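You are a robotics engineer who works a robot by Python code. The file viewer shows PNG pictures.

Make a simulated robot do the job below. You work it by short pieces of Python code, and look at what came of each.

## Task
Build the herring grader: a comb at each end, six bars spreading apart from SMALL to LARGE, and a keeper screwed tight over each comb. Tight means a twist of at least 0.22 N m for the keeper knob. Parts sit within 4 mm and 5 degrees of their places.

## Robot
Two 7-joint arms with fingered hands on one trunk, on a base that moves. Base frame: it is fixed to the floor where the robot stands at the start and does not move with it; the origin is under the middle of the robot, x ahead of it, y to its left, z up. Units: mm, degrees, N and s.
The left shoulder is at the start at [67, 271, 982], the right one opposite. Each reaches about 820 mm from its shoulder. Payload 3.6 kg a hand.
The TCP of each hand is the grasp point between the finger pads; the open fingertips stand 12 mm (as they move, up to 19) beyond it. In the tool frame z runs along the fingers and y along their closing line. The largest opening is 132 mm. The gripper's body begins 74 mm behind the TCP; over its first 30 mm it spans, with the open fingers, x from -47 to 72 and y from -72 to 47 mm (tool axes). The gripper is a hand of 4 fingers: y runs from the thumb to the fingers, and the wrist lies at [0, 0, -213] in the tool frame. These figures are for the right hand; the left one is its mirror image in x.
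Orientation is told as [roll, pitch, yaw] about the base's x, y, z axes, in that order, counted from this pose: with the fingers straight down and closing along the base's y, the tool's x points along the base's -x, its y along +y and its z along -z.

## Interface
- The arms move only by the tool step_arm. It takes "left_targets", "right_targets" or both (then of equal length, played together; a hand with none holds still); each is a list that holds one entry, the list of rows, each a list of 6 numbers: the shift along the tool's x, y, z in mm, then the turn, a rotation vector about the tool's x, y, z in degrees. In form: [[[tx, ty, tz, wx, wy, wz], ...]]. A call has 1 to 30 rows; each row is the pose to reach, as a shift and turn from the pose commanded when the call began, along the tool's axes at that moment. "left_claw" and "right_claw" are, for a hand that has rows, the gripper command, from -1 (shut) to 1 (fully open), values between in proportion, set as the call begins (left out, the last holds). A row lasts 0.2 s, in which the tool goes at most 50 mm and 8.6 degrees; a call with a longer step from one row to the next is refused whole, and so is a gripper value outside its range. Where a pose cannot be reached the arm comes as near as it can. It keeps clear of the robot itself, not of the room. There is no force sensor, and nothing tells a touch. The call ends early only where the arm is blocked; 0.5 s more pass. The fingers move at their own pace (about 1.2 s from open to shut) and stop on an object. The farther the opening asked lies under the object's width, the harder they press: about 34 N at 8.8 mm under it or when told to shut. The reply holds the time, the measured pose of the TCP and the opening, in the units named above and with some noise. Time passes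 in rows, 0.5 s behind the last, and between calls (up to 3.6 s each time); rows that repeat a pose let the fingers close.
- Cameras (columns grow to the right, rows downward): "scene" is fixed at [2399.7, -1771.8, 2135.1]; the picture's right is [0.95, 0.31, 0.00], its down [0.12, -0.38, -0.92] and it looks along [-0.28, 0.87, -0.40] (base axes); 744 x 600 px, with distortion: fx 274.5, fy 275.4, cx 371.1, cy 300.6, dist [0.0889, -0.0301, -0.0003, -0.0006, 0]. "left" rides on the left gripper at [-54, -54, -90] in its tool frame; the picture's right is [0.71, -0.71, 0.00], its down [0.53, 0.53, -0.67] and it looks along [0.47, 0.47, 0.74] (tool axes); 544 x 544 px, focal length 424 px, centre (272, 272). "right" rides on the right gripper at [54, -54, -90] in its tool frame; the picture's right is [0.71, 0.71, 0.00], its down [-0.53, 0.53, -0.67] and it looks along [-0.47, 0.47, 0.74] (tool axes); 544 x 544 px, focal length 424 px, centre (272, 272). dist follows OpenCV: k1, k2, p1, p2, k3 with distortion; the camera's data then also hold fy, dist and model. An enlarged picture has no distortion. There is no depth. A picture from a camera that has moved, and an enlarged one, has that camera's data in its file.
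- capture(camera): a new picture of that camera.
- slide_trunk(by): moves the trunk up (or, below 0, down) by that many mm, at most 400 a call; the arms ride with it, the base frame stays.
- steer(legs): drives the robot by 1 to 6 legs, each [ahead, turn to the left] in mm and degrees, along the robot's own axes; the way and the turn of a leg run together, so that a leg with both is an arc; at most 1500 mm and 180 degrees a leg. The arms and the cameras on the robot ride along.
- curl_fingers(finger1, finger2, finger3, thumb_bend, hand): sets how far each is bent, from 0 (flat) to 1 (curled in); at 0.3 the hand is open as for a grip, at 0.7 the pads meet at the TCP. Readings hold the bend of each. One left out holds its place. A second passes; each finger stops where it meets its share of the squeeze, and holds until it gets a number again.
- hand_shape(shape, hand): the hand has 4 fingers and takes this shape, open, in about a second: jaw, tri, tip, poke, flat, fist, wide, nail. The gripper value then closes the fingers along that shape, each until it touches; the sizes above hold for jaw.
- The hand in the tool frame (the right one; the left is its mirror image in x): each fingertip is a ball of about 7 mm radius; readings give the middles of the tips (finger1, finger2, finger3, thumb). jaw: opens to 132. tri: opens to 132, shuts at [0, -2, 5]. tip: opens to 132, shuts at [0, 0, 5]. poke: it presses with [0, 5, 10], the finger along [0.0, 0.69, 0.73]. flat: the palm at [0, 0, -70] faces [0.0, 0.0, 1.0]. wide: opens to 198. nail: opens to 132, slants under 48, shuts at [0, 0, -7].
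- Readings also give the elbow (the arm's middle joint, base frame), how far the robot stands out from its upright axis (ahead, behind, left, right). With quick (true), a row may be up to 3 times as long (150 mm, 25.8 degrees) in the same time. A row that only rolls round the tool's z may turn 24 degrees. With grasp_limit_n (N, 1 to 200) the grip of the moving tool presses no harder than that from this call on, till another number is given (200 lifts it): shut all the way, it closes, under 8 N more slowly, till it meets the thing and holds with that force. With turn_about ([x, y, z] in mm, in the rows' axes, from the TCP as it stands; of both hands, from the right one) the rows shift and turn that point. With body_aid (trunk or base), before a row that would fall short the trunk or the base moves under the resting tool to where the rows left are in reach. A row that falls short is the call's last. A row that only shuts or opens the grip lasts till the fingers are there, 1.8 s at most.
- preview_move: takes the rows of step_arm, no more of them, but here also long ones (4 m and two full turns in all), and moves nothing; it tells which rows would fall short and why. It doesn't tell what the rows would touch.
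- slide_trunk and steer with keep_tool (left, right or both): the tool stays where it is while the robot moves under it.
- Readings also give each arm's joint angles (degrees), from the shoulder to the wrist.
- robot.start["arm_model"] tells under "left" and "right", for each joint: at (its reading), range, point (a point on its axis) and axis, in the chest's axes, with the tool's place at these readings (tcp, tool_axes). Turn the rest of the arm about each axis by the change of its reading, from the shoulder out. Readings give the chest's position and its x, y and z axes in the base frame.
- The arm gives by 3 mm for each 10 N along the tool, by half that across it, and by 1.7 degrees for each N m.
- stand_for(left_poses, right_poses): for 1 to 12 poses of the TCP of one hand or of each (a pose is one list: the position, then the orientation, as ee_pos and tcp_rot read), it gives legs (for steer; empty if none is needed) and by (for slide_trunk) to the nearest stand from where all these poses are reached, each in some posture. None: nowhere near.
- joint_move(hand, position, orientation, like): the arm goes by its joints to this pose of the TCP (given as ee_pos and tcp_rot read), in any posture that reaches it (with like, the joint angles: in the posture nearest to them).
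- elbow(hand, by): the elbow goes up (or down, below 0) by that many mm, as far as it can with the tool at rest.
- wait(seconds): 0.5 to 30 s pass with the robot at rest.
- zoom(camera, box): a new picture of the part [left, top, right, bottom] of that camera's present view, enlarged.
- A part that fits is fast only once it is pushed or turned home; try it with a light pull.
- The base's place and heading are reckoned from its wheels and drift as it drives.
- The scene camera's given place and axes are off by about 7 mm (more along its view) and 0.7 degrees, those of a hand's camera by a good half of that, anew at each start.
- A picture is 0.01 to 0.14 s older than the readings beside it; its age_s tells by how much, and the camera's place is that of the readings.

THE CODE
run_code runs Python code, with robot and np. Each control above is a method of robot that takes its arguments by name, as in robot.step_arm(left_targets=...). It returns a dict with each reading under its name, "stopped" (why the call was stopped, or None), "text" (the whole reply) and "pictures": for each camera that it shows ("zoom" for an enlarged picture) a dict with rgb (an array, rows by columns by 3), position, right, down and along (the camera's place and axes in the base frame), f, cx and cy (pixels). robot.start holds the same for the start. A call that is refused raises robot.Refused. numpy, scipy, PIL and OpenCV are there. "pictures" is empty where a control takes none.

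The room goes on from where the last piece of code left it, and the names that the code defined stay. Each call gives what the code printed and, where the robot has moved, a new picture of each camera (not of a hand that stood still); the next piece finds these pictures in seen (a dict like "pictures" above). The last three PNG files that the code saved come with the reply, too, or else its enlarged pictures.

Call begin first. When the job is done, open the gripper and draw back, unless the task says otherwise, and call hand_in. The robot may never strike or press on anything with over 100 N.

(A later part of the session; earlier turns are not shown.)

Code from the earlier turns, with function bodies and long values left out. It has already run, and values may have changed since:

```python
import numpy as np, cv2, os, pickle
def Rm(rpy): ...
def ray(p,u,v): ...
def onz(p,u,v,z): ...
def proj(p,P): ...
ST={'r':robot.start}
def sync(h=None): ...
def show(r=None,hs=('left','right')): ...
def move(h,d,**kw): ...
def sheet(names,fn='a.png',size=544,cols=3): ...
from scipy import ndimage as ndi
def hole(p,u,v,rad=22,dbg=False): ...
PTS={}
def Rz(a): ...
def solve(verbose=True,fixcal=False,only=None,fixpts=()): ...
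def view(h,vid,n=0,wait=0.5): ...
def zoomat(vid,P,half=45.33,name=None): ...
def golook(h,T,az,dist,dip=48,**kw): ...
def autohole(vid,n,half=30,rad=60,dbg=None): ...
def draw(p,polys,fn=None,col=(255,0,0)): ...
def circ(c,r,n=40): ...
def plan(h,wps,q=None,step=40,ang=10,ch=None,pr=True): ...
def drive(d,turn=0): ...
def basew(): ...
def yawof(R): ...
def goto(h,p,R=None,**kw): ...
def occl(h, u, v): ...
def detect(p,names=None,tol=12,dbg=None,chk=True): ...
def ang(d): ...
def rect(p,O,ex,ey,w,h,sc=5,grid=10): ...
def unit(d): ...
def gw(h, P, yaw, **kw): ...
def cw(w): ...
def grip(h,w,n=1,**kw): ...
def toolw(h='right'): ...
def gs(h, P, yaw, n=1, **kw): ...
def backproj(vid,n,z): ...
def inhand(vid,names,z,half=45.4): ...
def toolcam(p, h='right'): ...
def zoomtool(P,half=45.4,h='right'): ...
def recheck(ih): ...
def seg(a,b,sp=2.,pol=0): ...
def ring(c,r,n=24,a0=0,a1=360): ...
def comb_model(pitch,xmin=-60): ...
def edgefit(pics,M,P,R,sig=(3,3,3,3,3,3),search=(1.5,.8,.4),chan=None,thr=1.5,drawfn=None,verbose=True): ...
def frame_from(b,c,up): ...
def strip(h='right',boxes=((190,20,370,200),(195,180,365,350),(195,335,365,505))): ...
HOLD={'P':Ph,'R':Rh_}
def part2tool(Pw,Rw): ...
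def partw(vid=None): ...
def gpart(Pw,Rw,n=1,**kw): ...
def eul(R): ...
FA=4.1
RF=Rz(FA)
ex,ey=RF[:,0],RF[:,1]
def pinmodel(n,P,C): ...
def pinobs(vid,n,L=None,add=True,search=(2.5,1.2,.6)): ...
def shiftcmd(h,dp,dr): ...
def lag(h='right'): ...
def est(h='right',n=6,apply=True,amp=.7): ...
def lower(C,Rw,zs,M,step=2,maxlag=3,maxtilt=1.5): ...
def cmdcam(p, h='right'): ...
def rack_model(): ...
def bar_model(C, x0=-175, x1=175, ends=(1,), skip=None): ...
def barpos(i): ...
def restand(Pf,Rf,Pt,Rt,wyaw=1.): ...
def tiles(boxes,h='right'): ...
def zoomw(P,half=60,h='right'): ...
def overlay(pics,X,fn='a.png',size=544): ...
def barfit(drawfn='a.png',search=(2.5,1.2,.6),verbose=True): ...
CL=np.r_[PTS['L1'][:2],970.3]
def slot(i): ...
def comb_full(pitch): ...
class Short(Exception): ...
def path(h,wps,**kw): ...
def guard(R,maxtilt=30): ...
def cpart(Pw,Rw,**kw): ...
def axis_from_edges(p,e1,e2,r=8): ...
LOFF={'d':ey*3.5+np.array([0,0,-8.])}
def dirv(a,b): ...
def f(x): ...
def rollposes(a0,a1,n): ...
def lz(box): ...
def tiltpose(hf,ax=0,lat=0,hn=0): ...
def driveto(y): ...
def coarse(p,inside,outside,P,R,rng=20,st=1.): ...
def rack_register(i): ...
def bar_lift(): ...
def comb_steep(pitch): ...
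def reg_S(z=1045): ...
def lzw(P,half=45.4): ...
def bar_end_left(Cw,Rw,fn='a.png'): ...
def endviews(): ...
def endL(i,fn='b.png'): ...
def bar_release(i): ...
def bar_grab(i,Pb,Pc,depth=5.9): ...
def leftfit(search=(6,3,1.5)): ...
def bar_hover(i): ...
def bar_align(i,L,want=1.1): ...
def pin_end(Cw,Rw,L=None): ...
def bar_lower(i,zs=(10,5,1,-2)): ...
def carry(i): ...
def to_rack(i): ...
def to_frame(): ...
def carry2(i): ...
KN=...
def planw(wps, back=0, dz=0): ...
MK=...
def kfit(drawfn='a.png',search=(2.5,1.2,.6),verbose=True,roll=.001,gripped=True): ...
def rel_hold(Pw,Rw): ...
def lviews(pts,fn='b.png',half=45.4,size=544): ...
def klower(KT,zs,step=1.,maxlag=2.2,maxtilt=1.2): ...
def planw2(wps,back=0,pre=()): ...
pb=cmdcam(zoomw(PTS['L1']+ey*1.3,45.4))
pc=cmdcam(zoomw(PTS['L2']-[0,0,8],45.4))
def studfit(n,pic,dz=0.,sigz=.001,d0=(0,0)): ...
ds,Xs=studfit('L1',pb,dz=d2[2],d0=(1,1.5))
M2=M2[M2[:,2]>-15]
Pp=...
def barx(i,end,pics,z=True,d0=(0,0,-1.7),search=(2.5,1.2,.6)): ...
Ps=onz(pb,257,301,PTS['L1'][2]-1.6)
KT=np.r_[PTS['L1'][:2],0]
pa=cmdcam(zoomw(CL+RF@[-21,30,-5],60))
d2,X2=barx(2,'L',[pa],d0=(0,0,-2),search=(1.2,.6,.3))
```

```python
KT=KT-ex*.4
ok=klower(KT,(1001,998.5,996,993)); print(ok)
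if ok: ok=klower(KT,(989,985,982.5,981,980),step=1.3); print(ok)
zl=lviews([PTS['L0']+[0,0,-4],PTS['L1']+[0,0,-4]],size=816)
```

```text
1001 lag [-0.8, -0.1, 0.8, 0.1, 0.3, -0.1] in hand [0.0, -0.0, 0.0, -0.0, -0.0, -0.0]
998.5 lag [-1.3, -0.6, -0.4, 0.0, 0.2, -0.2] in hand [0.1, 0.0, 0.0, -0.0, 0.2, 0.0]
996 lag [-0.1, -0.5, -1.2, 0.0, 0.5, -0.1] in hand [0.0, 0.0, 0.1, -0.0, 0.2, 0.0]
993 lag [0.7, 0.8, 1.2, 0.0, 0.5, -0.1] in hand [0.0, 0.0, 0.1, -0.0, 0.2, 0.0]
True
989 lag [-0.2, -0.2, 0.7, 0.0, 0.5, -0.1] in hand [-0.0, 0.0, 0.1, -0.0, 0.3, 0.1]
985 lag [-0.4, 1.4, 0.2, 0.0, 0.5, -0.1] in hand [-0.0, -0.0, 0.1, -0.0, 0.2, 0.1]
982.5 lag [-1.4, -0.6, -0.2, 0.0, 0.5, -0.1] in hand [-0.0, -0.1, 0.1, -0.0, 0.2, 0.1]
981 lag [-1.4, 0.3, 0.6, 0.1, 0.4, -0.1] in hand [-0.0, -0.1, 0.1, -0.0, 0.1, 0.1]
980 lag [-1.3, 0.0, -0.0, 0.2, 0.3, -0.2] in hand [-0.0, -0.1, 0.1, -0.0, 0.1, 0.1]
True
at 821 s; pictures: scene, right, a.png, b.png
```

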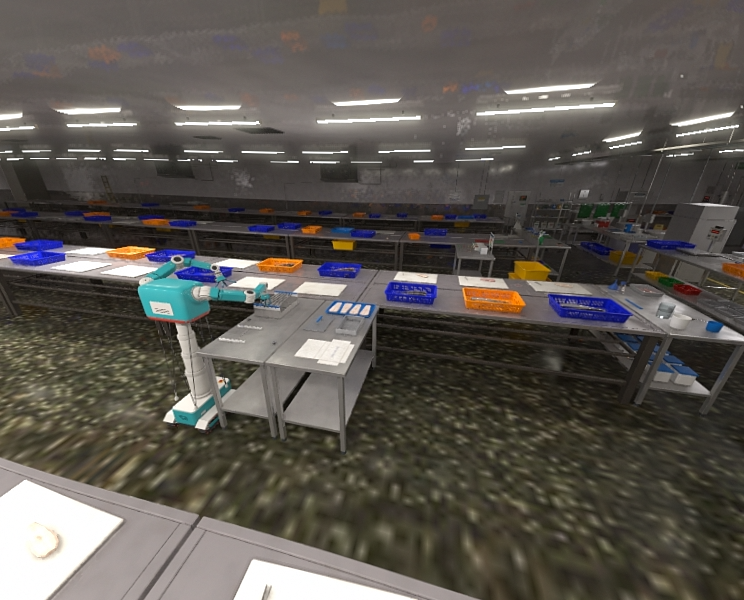

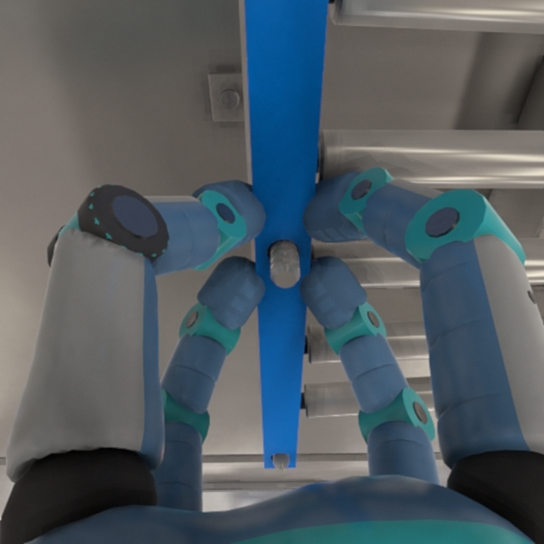

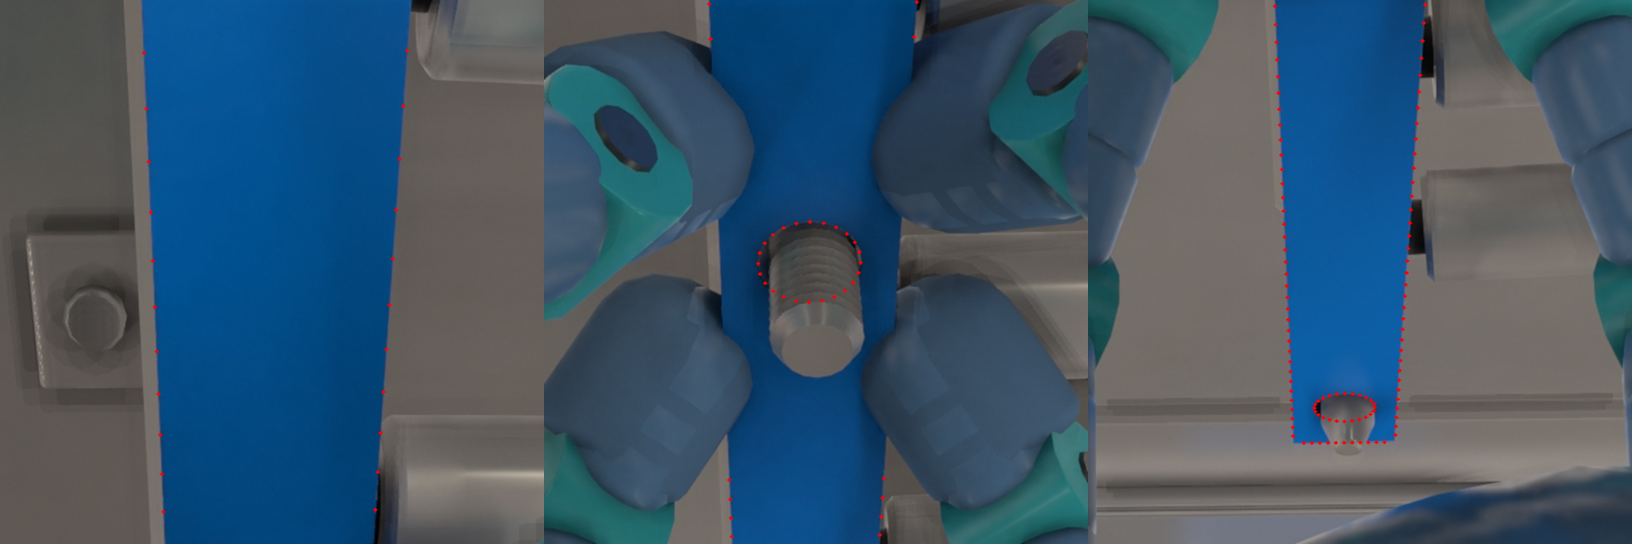

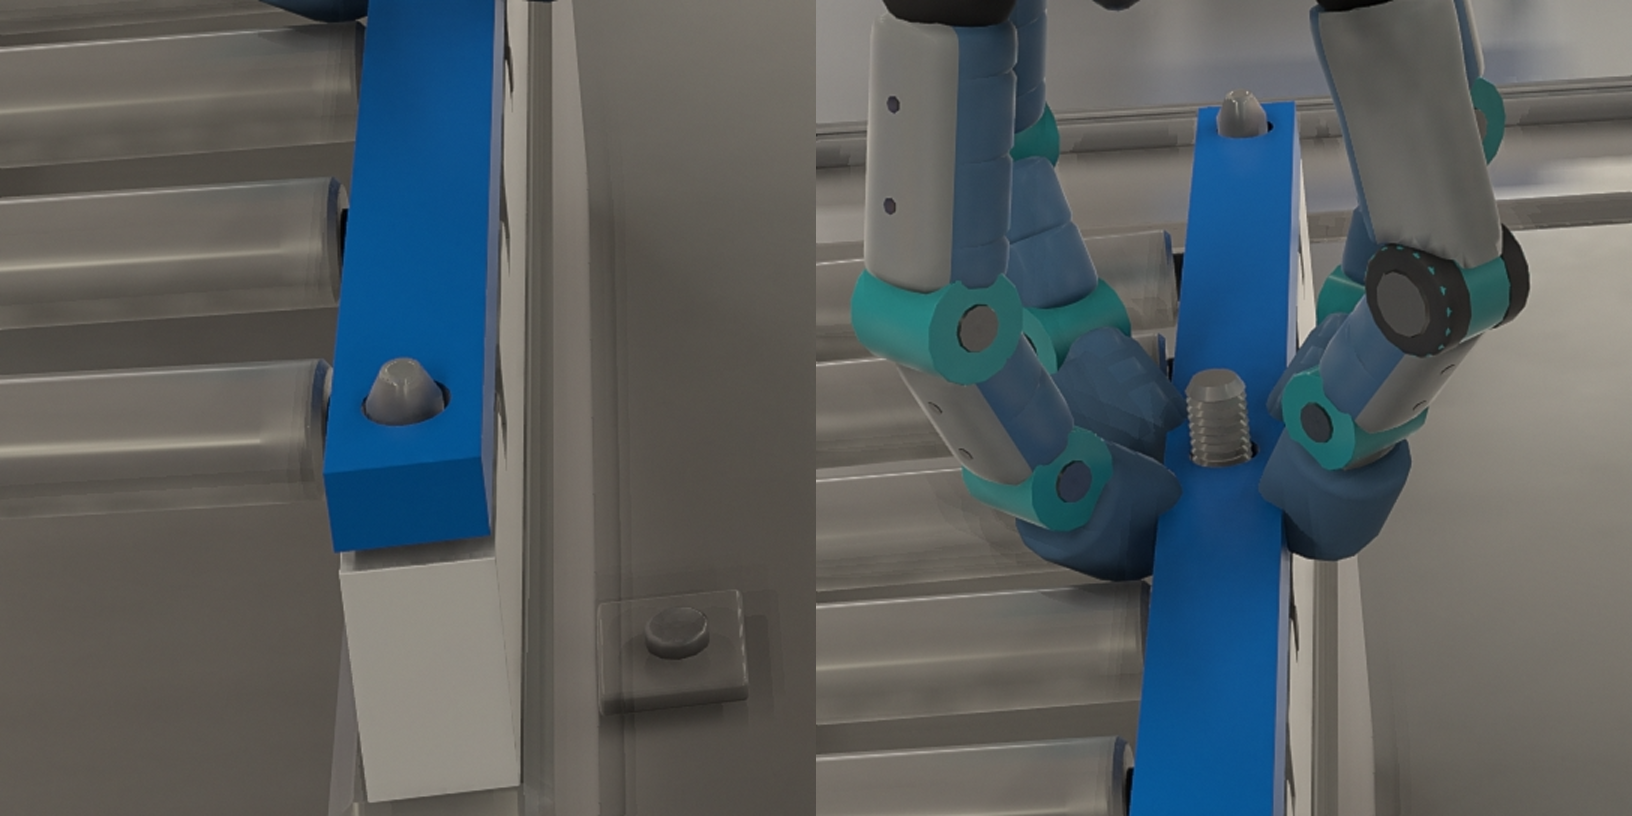

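```python
grip('right',28,1); grip('right',32,1); move('right',[0,0,20],step=4); grip('right',64,1); move('right',[0,0,40],step=15)
zl=lviews([PTS['L0']+[0,0,-6],PTS['L1']+[0,0,-5]],size=816); show(hs=['right'])
# knob geometry from hand-picked corners
k=544/816
def unflip(u,v): return 544-(u-816)*k,544-v*k
top=[(1181,232),(1328,244),(1417,302),(1392,377),(1255,419),(1099,405),(1014,342),(1050,269)]
zt=PTS['N1'][2]-1.3
Tp=np.array([onz(KN['r'],*unflip(*t),zt) for t in top]); c=Tp.mean(0); print(c,np.linalg.norm(Tp-c,axis=1).round(1),[round(ang(t-c)%45,1) for t in Tp])
def height_below(p,P,u,v):
    o,d=ray(p,u,v); s=((P-o)[:2]@d[:2])/(d[:2]@d[:2]); return P[2]-(o+d*s)[2]
print([round(height_below(KN['r'],Tp[i],*unflip(*b)),1) for i,b in ((3,(1388,529)),(4,(1253,573)),(5,(1101,557)),(6,(1021,493)))])
print('hole dia',np.linalg.norm(onz(KN['r'],*unflip(1167,322),zt)-onz(KN['r'],*unflip(1267,322),zt)))
a,b=[onz(KN['r'],*unflip(*t),849) for t in ((1134,575),(1305,577))]; print('boss',np.linalg.norm(a-b),onz(KN['r'],*unflip(1218,613),849)-c)
t2=[(75,228),(422,264),(703,527),(752,820),(279,957),(0,738)]
T2=np.array([onz(KN['n2'],u/2,v/2,871.5) for u,v in t2]); c2=onz(KN['n2'],341/2,634/2,871.5); print(c2,np.linalg.norm(T2-c2,axis=1).round(1),[round(ang(t-c2)%45,1) for t in T2])
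print([round(height_below(KN['n2'],T2[i],u/2,v/2),1) for i,(u,v) in enumerate([(219,124),(540,163),(800,411),(842,694)])])
```

```text
w 26.7 tips [[19.7, 0.2, 5.4], [-0.4, 19.2, 5.3], [-19.4, 0.5, 5.1], [-0.1, -18.5, 3.7]] bend [0.63, 0.63, 0.63, 0.62]
w 34.1 tips [[20.8, -0.1, 3.8], [-0.3, 19.7, 3.3], [-19.6, -0.5, 4.6], [-0.4, -21.7, 3.8]] bend [0.62, 0.62, 0.62, 0.6]
w 63.8 tips [[37.8, -0.2, 4.8], [-0.7, 38.9, 5.3], [-38.1, 0.6, 4.9], [0.3, -39.2, 5.2]] bend [0.51, 0.51, 0.51, 0.51]
right [ 643.3  332.7 1043.2] [ -0.3   0.6 -41.9] w 64.0 q [ 52  60 -37  73  74 -98  62] el [ 720   50 1222]
 t 825.7 base [216.9, -213.5, 93.0] chest [218.6, -211.7, 1278.2] trunk [-556.0, 120.0] stopped None
[499.  244.  871.3] [17.9 18.  18.  18.2 17.9 18.1 18.  18.2] [np.float64(14.8), np.float64(15.6), np.float64(15.8), np.float64(14.8), np.float64(14.6), np.float64(15.7), np.float64(15.6), np.float64(14.5)]
[np.float64(13.8), np.float64(13.9), np.float64(13.7), np.float64(13.8)]
hole dia 8.74398994620643
boss 15.633437943778956 [  0.6  -9.1 -22.3]
[997.8 -58.8 871.5] [17.7 18.1 18.  18.  17.8 17.8] [np.float64(18.0), np.float64(17.6), np.float64(17.6), np.float64(18.3), np.float64(18.7), np.float64(18.0)]
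[np.float64(14.0), np.float64(13.6), np.float64(13.9), np.float64(13.9)]
at 826 s; pictures: scene, right, b.png
```

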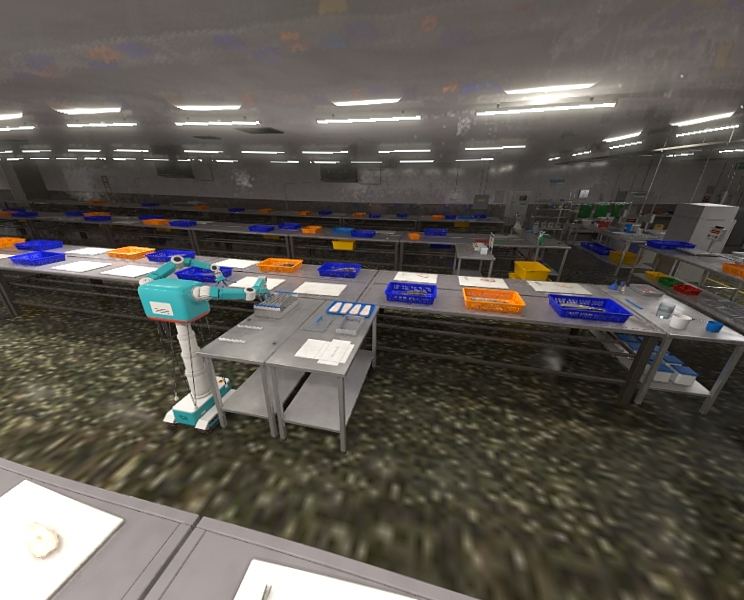

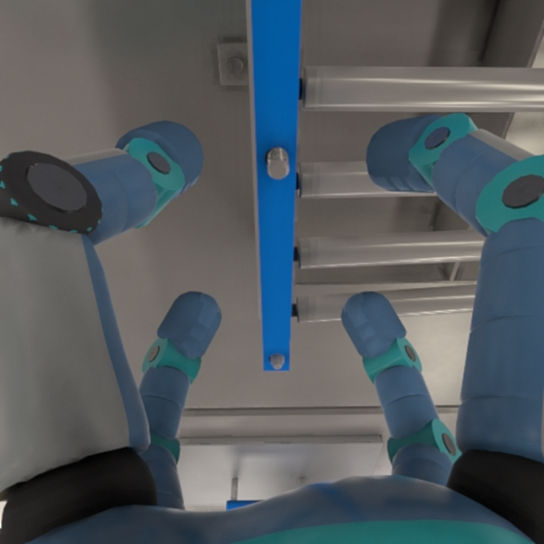

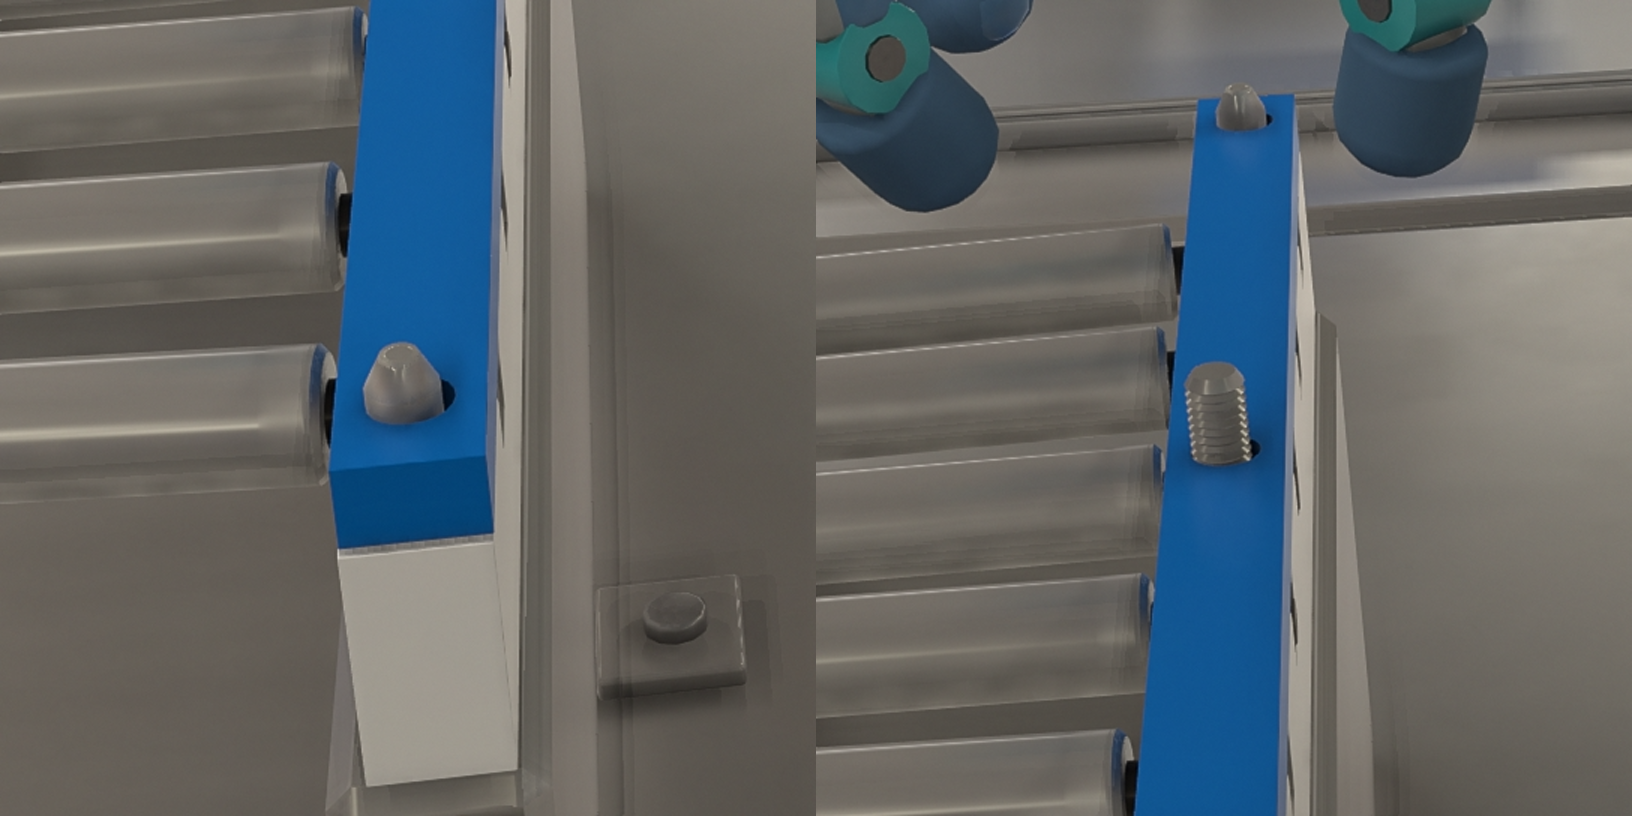

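```python
def kn_model(C,skip=(),sides=True):
    cs=[18*np.array([np.cos(a),np.sin(a),0]) for a in np.radians(np.arange(8)*45-22.5)]; M=list(ring([0,0,0],4.4,32))
    for i in range(8):
        a,b=cs[i],cs[(i+1)%8]; n=unit(a+b); vis=(C-(a+b)/2)@n>0
        if i in skip: continue
        M+=seg(a+(b-a)*.12,b+(a-b)*.12,1.)
        if vis and sides and unit(C-(a+b)/2)@n>.25: M+=seg(a+(b-a)*.12+[0,0,-14],b+(a-b)*.12+[0,0,-14],1.)
    return np.array(M)
N1=np.array([499,243,871.3]); RN=Rz(37.6)
gw('right',[560,280,1060],0); gw('right',[*N1[:2],1030],37.6); gw('right',[*N1[:2],920],37.6,step=20); est(n=4)
pk=cmdcam(zoomw(N1-[0,0,4],75)); Mn=kn_model(RN.T@(pk['position']-N1))
hh=hole(pk,*proj(pk,N1),rad=110); print(hh); P0_=onz(pk,hh[0],hh[1],N1[2])
Pf,Rf=edgefit([pk],Mn,P0_,RN,sig=(3,3,3,.001,.001,5),search=(1.5,.8,.4),thr=1.,drawfn='a.png'); print(Pf,eul(Rf)); show(hs=['right'])
```

```text
est [-1.07, 0.58, 0.87, 0.01, -0.04, -0.18]
[ 274.6  290.9 5114. ]
edges 122 inl 112 med 0.38 dx [-0.38, -0.37, 1.17, -0.0, 0.0, 0.08] sd [0.04, 0.05, 0.12, 0.0, 0.0, 0.27]
[498.7 242.5 872.5] [-0.0, 0.0, 37.68]
right [512.8 212.5 920.7] [ 0.   0.  36.9] w 64.0 q [ 38  58 -49 106  65 -87  15] el [ 723   15 1158]
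 t 832.8 base [216.9, -213.5, 93.0] chest [219.0, -211.0, 1282.0] trunk [-556.0, 120.0] stopped None
at 833 s; pictures: scene, right, a.png
```

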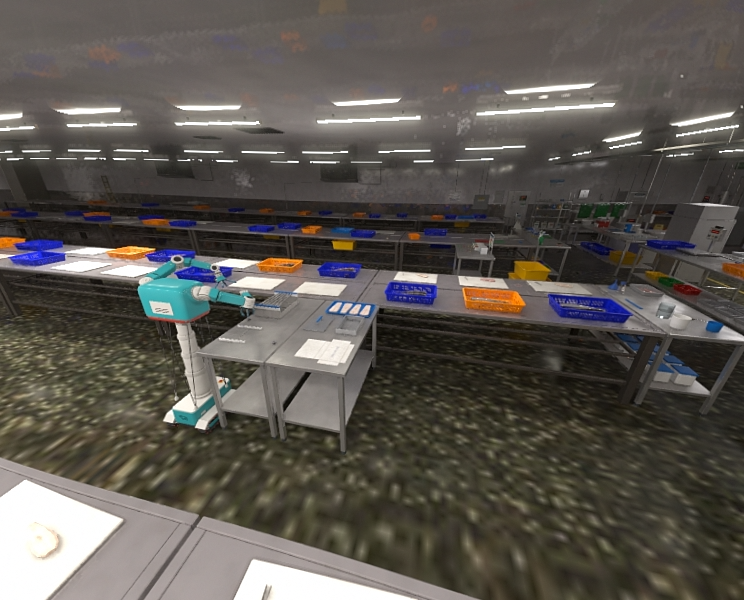

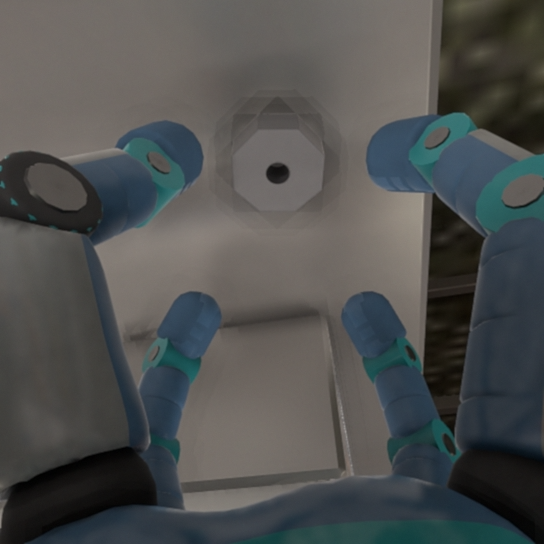

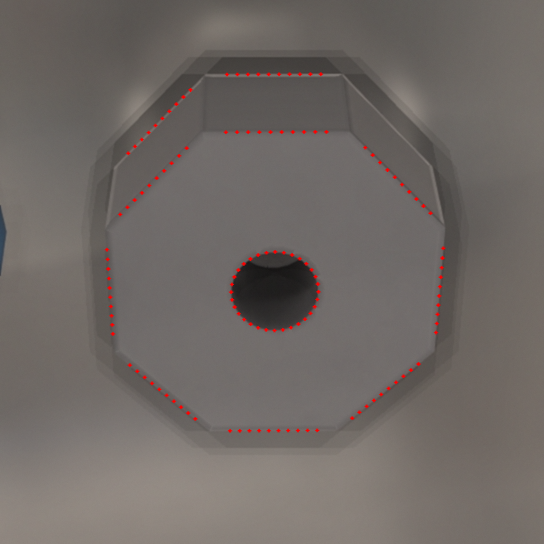

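```python
def knfit(drawfn='a.png',skip=(0,2,4,6),tilt=2,verbose=True,search=(1.5,.8,.4)):
    z=zoomtool(HOLD['P']+[0,0,4],95); C=HOLD['R'].T@(z['position']-HOLD['P'])
    return edgefit([z],kn_model(C,skip),HOLD['P'],HOLD['R'],sig=(3,3,3,tilt,tilt,8),search=search,thr=1.,drawfn=drawfn,verbose=verbose)
def kn_grab(Nw,RNw,yaw,lim=20):
    gw('right',Nw+[0,0,20],yaw,step=10); est(n=2,amp=.5); gw('right',Nw+[0,0,-2],yaw,step=5); est(n=4,amp=.5)
    for it in range(3):
        Pq,Rq=rel_hold(Nw,RNw); Po,Ro=knfit(skip=(),tilt=.001,search=(2.5,1.2,.5)); off=Rq@Po; print('knob from TCP',off.round(2),eul(Rq@Ro)); Nw=Pq+off
        assert np.linalg.norm(off)<7
        if np.linalg.norm(off[:2])<.9 and abs(off[2]-2.3)<.8: break
        gw('right',Pq+(off-[0,0,2.3])*.8,yaw)
    HOLD['P'],HOLD['R']=Po,Ro
    grip('right',42,2); grip('right',0,3,grasp_limit_n=lim)
    HOLD['P'],HOLD['R']=knfit(None); print(HOLD['P'].round(2),eul(partw()[1]))
    assert 28<ST['r']['right_gripper_width']<38
    move('right',[0,0,10],step=3); move('right',[0,0,30],step=10); HOLD['P'],HOLD['R']=knfit(); print(HOLD['P'].round(2),eul(partw()[1]))
kn_grab(Pf,Rf,37.7); show(hs=['right'])
```

```text
est [0.59, 0.76, 0.21, -0.04, -0.02, 0.15]
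est [-0.06, -1.33, -0.77, -0.03, -0.03, 0.2]
edges 140 inl 115 med 0.74 dx [0.01, -0.13, -1.14, 0.0, 0.0, 0.14] sd [0.06, 0.07, 0.12, 0.0, 0.0, 0.31]
knob from TCP [0.1 1.2 1.6] [-0.0, 0.0, 37.82]
edges 139 inl 113 med 0.81 dx [0.33, 0.02, 0.24, -0.0, 0.0, 0.37] sd [0.06, 0.07, 0.13, 0.0, 0.0, 0.35]
knob from TCP [0.3 0.5 2.4] [-0.0, 0.0, 38.05]
w 40.0 tips [[25.9, 0.1, 5.5], [0.7, 26.7, 5.1], [-27.0, -0.2, 5.1], [-0.4, -27.1, 5.3]] bend [0.58, 0.58, 0.58, 0.58]
w 30.0 tips [[20.2, -0.4, 4.6], [0.0, 20.2, 4.8], [-21.0, 0.1, 3.6], [-0.7, -20.2, 3.8]] bend [0.62, 0.62, 0.62, 0.61]
edges 82 inl 81 med 0.42 dx [0.03, 0.18, 1.5, -0.81, 0.74, -0.0] sd [0.06, 0.06, 0.1, 0.57, 0.48, 0.42]
[-0.5  0.4 -3.9] [-0.61, 0.54, 37.69]
edges 82 inl 70 med 0.39 dx [0.07, 0.1, -0.04, -0.34, 0.2, 0.02] sd [0.09, 0.09, 0.14, 0.42, 0.38, 0.48]
[-0.6  0.5 -3.9] [-0.96, 0.74, 37.71]
right [513.8 211.7 909. ] [ 0.2 -0.2 36.8] w 30.0 q [ 36  57 -49 106  64 -86  14] el [ 722   12 1158]
 t 842.7 base [216.9, -213.5, 93.0] chest [219.1, -211.0, 1282.0] trunk [-556.0, 120.0] stopped None
at 843 s; pictures: scene, right, a.png
```

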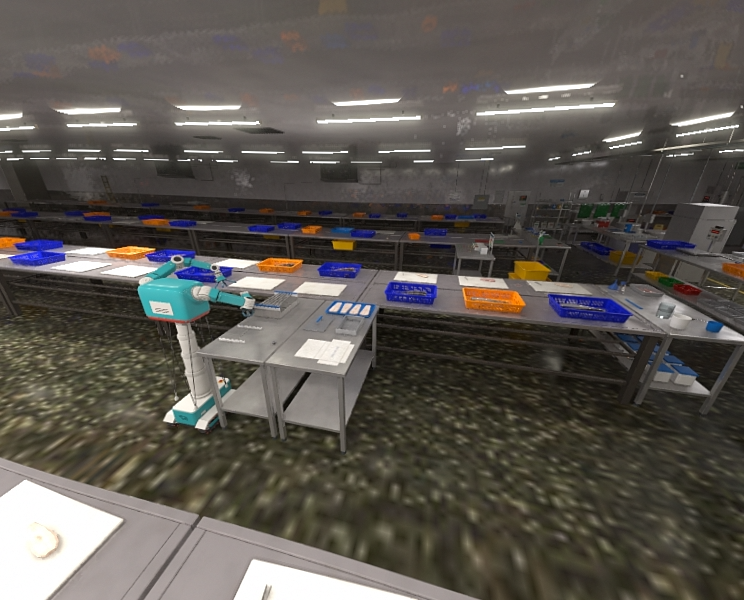

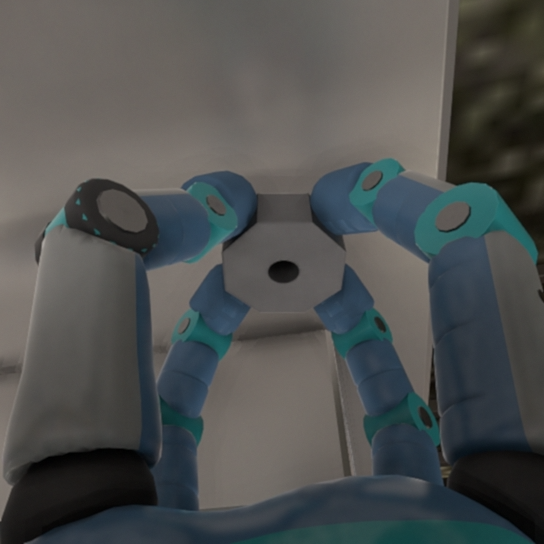

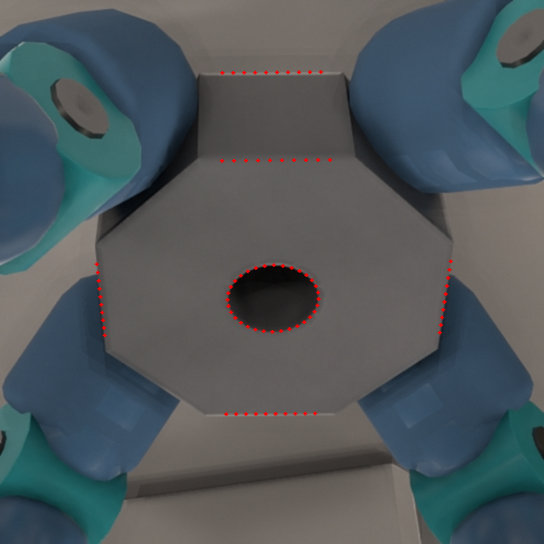

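```python
def kpose(P,yaw):
    # tool pose that puts the knob's top centre at P, tool vertical
    R_=Rm([0,0,yaw]); return np.array(P,float)-R_@HOLD['P'],R_
def kgo(P,yaw,**kw): P_,R_=kpose(P,yaw); return gw('right',P_,R_,**kw)
STD=PTS['L1'].copy()
move('right',[0,0,140],step=25); kgo([*STD[:2],1050],49.1,step=25); kgo([*STD[:2],1026],49.1,step=8); est(n=4,amp=.5)
HOLD['P'],HOLD['R']=knfit(None); print(HOLD['P'].round(2))
pr_=cmdcam(zoomw(STD+[0,0,6],90)); sync('left'); zl=lviews([STD+[0,0,10]],size=816)
overlay([pr_],np.vstack([pinmodel('L1',STD,pr_['position'])[:,:3]+STD-[0,0,1.7],MK[:,:3]@RF.T+np.r_[STD[:2],978.6]]),size=816); show(hs=['right'])
```

```text
est [1.12, -0.05, -0.11, 0.12, 0.2, -0.24]
edges 81 inl 80 med 0.35 dx [-0.08, -0.22, 0.17, 0.54, -0.18, -0.13] sd [0.06, 0.07, 0.1, 0.36, 0.35, 0.38]
[-0.5  0.3 -4. ]
right [ 643.7  331.1 1022.2] [ 0.3  0.  48.3] w 28.8 q [ 53  61 -44  73  76 -93 -28] el [ 718   49 1231]
 t 848.7 base [216.9, -213.5, 93.0] chest [219.1, -210.9, 1281.7] trunk [-556.0, 120.0] stopped None
at 849 s; pictures: scene, right, b.png, a.png
```

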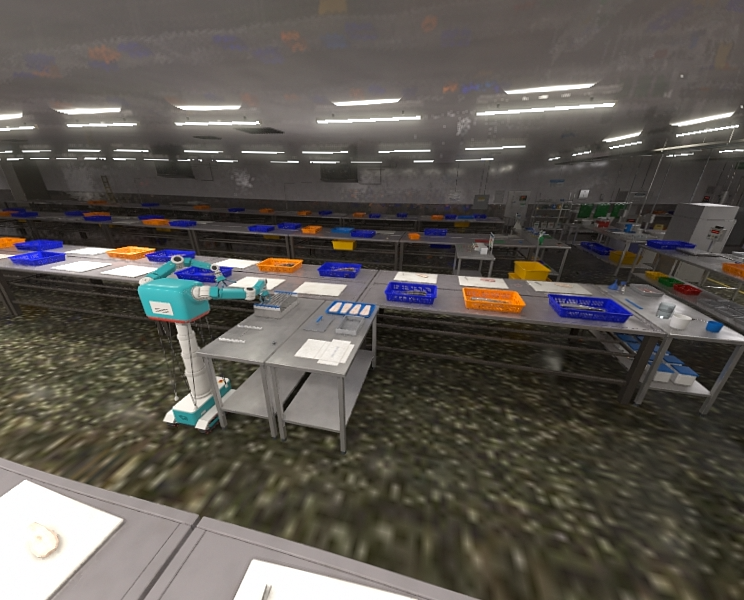

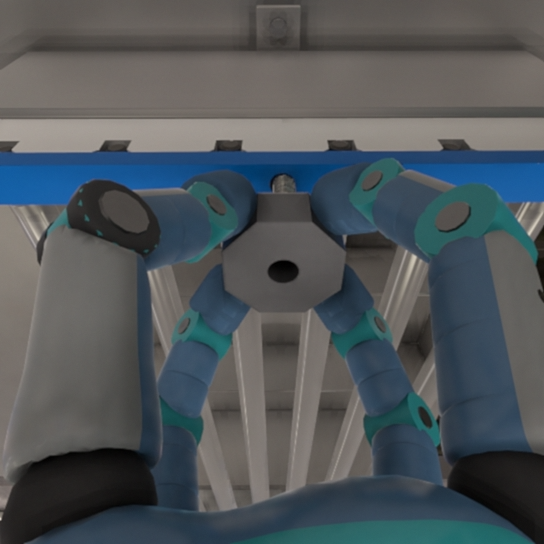

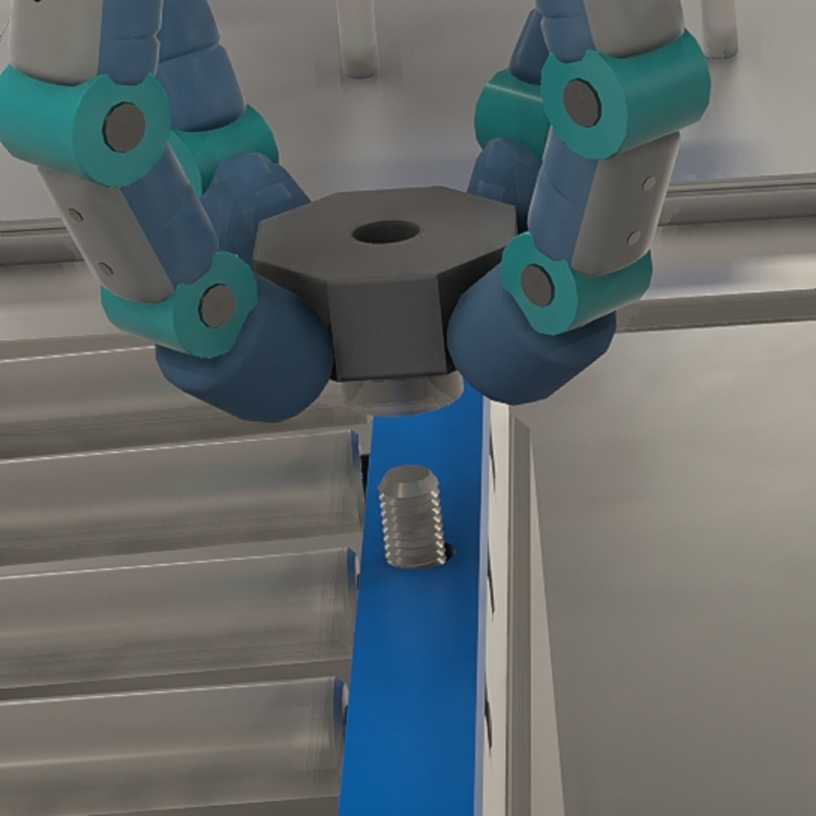

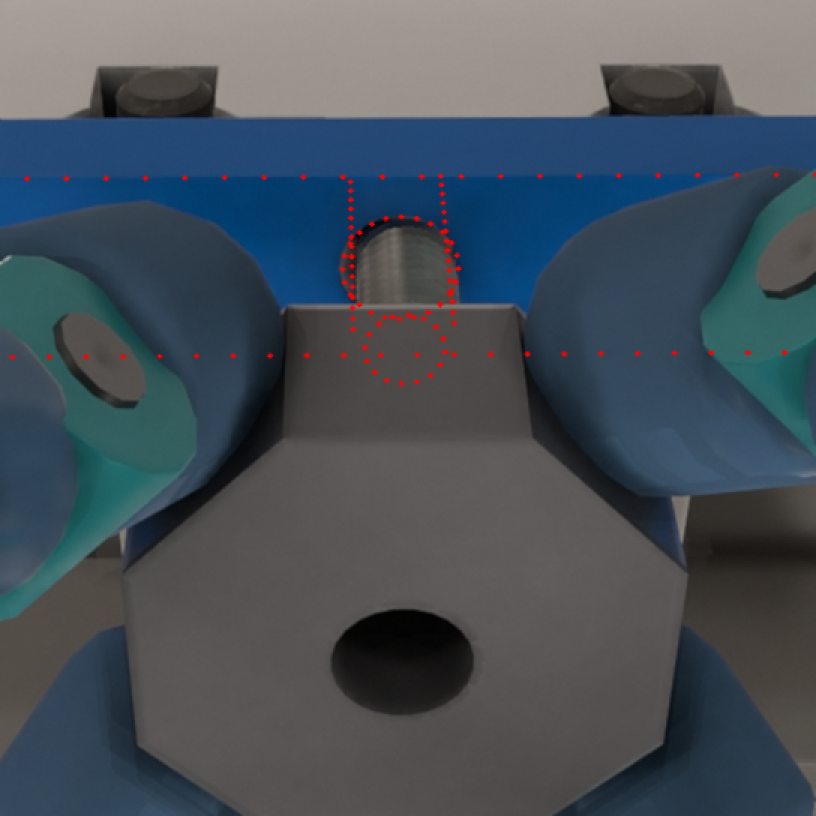

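```python
STD=PTS['L1']-ex*.5
kgo([*STD[:2],1020],49.1,step=2); est(n=4,amp=.4); kgo([*STD[:2],1019],49.1)
pr_=cmdcam(zoomw(STD+[0,0,6],90)); zl=lviews([STD+[0,0,10]],size=816)
overlay([pr_],np.vstack([pinmodel('L1',STD,pr_['position'])[:,:3]+STD-[0,0,1.7],np.array(ring(np.r_[STD[:2],1019],4.4))[:,:3]]),size=816); print(lag().round(1))
```

```text
est [0.37, -0.57, 1.38, 0.14, 0.18, -0.21]
[-0.2  0.2 -0.8 -0.   0.1  0.3]
at 853 s; pictures: scene, right, b.png, a.png
```

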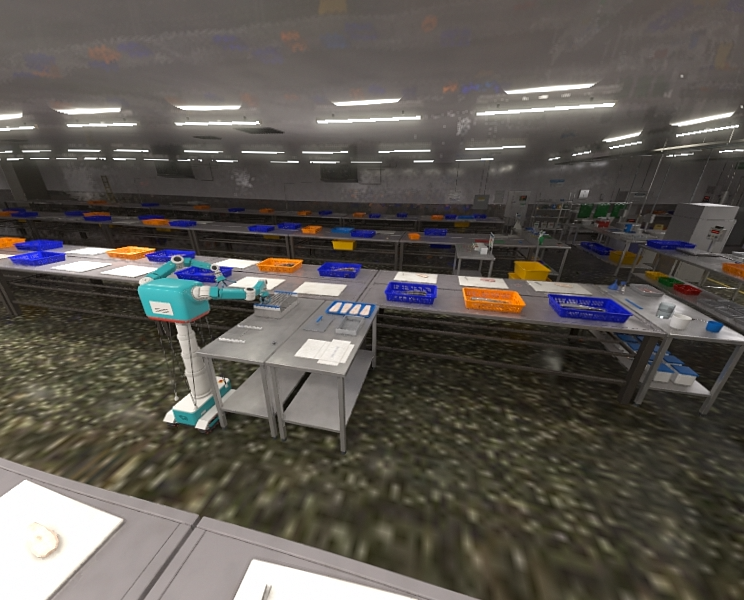

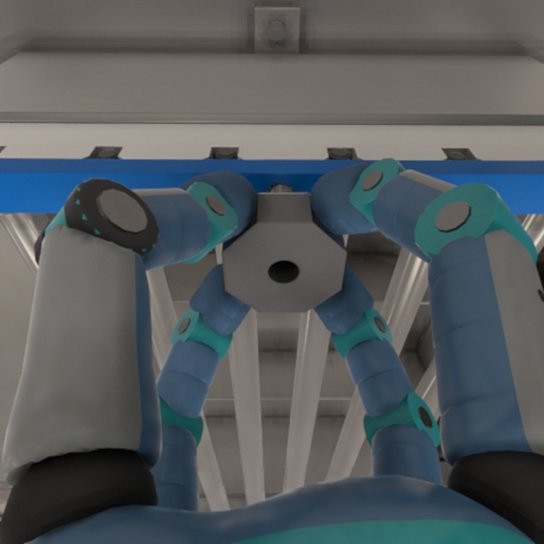

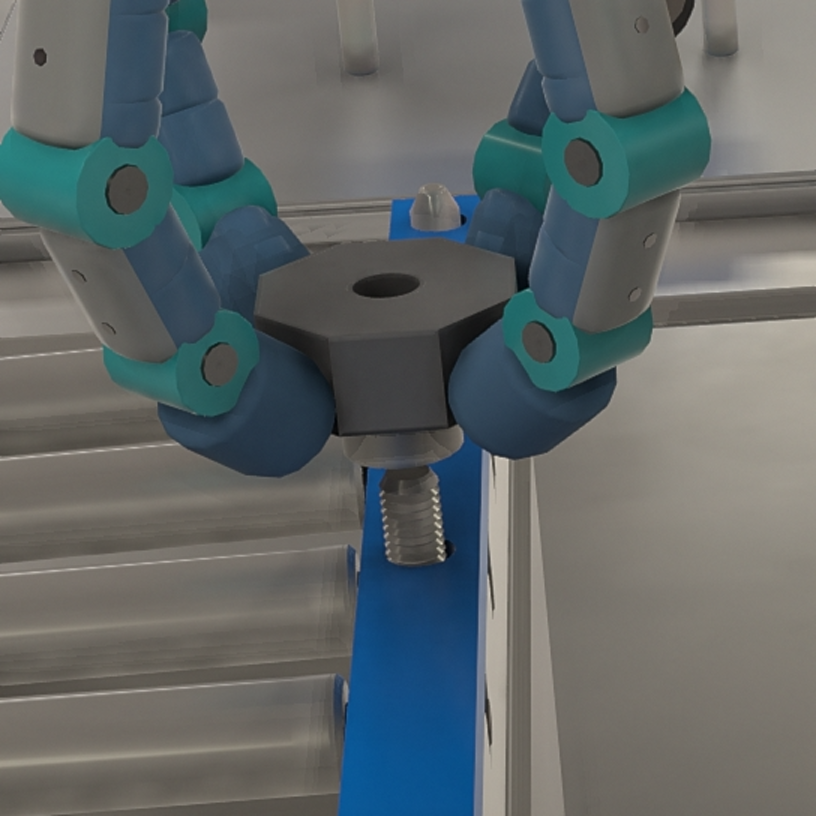

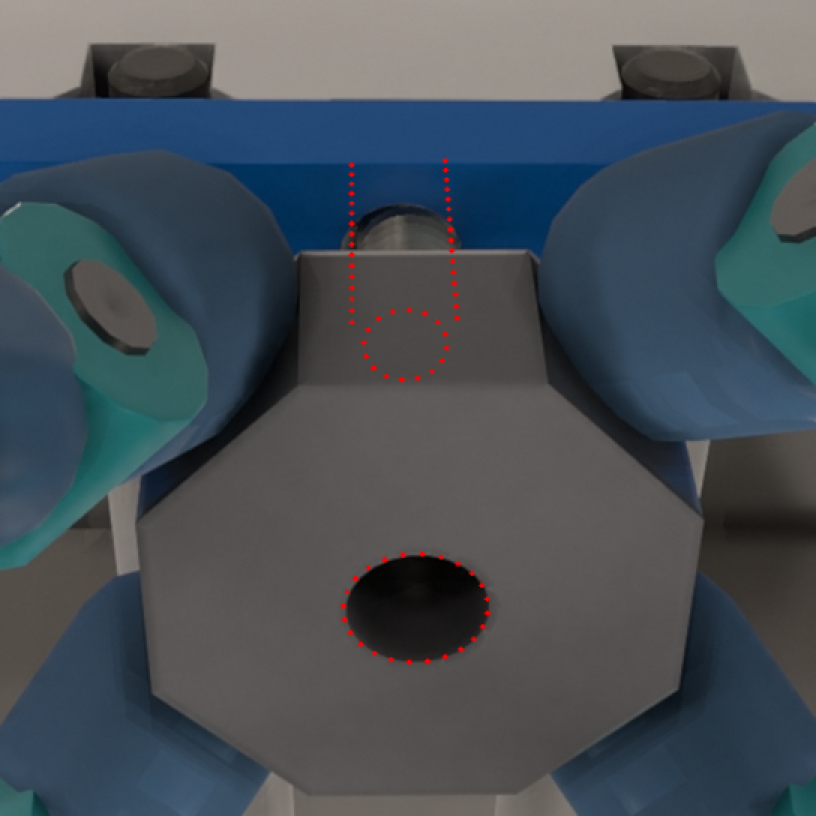

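```python
LK={}
def lkn_init(P):
    z=cmdcam(dict(f=424.5,cx=272,cy=272),'left'); u,v=proj(z,P+LOFF['d']); LK['box']=[float(u-45.4),float(v-45.4),float(u+45.4),float(v+45.4)]; LK['ref']=None; LK['uv']=None
def lkn(keep=None):
    im=robot.zoom(camera='left',box=LK['box'])['pictures']['zoom']['rgb'][::-1,::-1].copy(); g=im.astype(np.float32)
    if LK['ref'] is None: LK['ref']=g[440:530,20:400].copy()
    r=cv2.matchTemplate(g[415:544,0:420],LK['ref'],cv2.TM_CCOEFF_NORMED); j,i=np.unravel_index(r.argmax(),r.shape)
    def sub(a,k): return k+(.5*(a[k-1]-a[k+1])/(a[k-1]-2*a[k]+a[k+1]) if 0<k<len(a)-1 else 0)
    sh=np.array([sub(r[j],i)-20,sub(r[:,i],j)-25])
    gg=ndi.gaussian_filter(g.mean(2),1); T=np.zeros((45,70),np.float32); cv2.ellipse(T,(35,22),(22,8),-3,0,360,-1,-1); T=T[8:37]
    rr=cv2.matchTemplate(gg[120:340,190:330],ndi.gaussian_filter(T,1),cv2.TM_CCOEFF_NORMED); j,i=np.unravel_index(rr.argmax(),rr.shape)
    uv=np.array([sub(rr[j],i)+190+35,sub(rr[:,i],j)+120+14])
    if keep is not None: keep.append(dict(rgb=cv2.drawMarker(im.copy(),tuple(np.round(uv).astype(int).tolist()),(255,0,0),cv2.MARKER_CROSS,7,1)))
    uv=uv-sh
    if LK['uv'] is None: LK['uv']=uv
    d=uv-LK['uv']; return np.round([(d[0]-.09*d[1])*.19,-d[1]*.198,rr.max()],2).tolist()
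STD=STD-ex*.3-ey*.4
lkn_init(PTS['L1']+[0,0,10]); L=[]; print(lkn(L))
for z in (1017,1015,1013.5,1012,1010.5,1009):
    kgo([*STD[:2],z],49.1,step=1); m=lkn(L); Pn,Rn=knfit(None,verbose=False)
    print(z,z-1019,m,lag().round(1).tolist(),(Pn-HOLD['P']).round(1).tolist())
    if m[1]-(z-1019)>1.6: break
sheet(L[-3:],'b.png')
```

```text
[0.0, -0.0, 0.97]
1017 -2 [0.42, -2.66, 0.97] [-2.1, -0.5, 0.0, -0.0, 0.1, 0.3] [0.2, 0.0, -0.2]
1015 -4 [0.59, -4.49, 0.96] [-0.8, 1.1, -1.7, -0.0, 0.1, 0.3] [0.2, -0.1, -0.1]
1013.5 -5.5 [0.5, -6.03, 0.96] [0.7, 0.6, -1.2, -0.0, 0.1, 0.3] [0.2, -0.1, -0.1]
1012 -7 [-0.21, -8.67, 0.97] [-1.6, 1.0, -3.4, -0.0, 0.1, 0.3] [0.2, -0.1, -0.1]
1010.5 -8.5 [0.82, -8.69, 0.97] [-0.2, -0.1, -1.5, 0.1, 0.1, 0.3] [0.2, -0.1, -0.1]
1009 -10 [0.42, -10.49, 0.97] [-0.0, -0.3, -2.4, -0.0, 0.1, 0.3] [0.0, -0.1, 0.0]
at 858 s; pictures: scene, right, b.png
```

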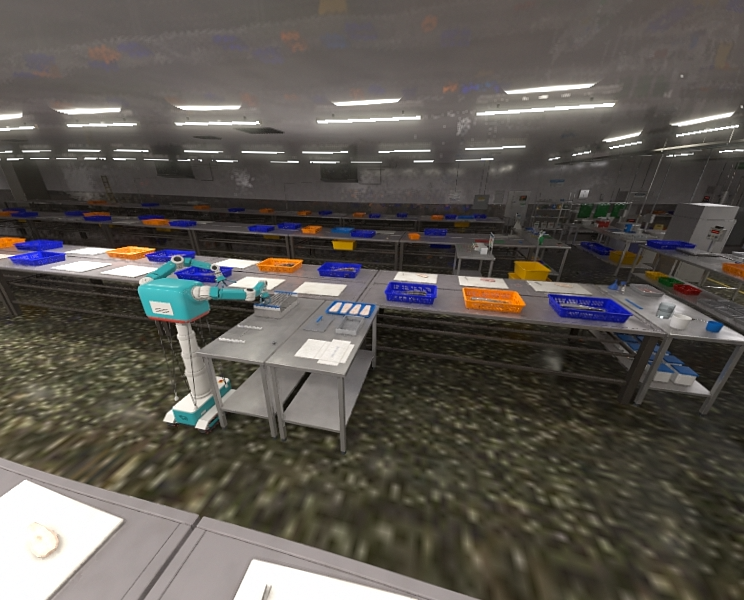

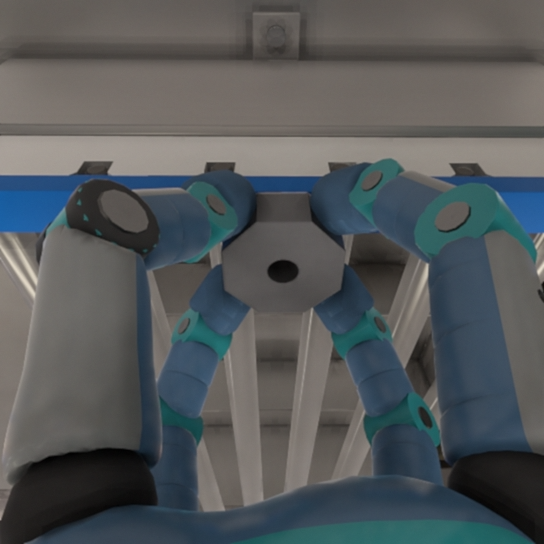

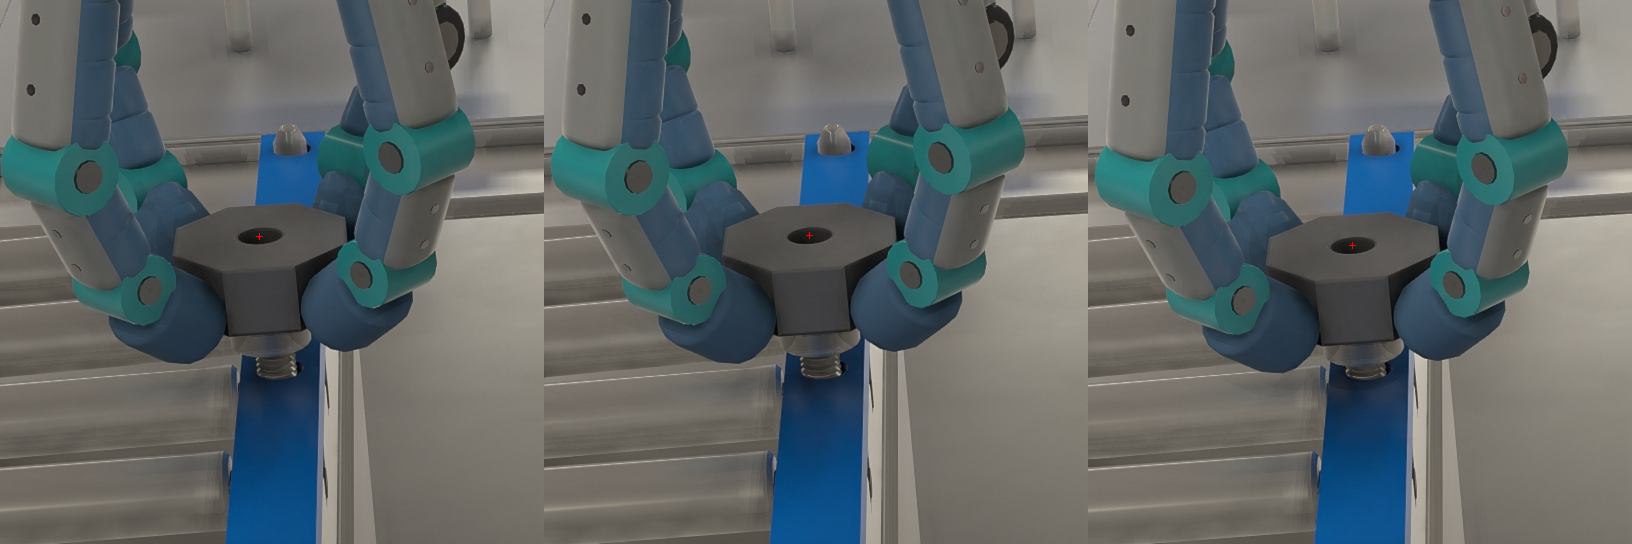

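```python
L=[]
for z in (1007.5,1006,1004.5,1003,1001.5):
    kgo([*STD[:2],z],49.1,step=1); m=lkn(L); Pn,Rn=knfit(None,verbose=False)
    print(z,z-1019,m,lag().round(1).tolist(),(Pn-HOLD['P']).round(1).tolist())
    if m[1]-(z-1019)>1.0: break
sheet(L[-3:],'b.png')
```

```text
1007.5 -11.5 [0.37, -10.5, 0.97] [-0.0, -0.3, -1.1, 0.1, 0.1, 0.4] [0.0, -0.1, -0.1]
1006 -13 [0.35, -10.5, 0.97] [-0.0, -0.3, 0.3, 0.1, 0.1, 0.4] [0.0, -0.1, -0.3]
at 860 s; pictures: scene, b.png
```

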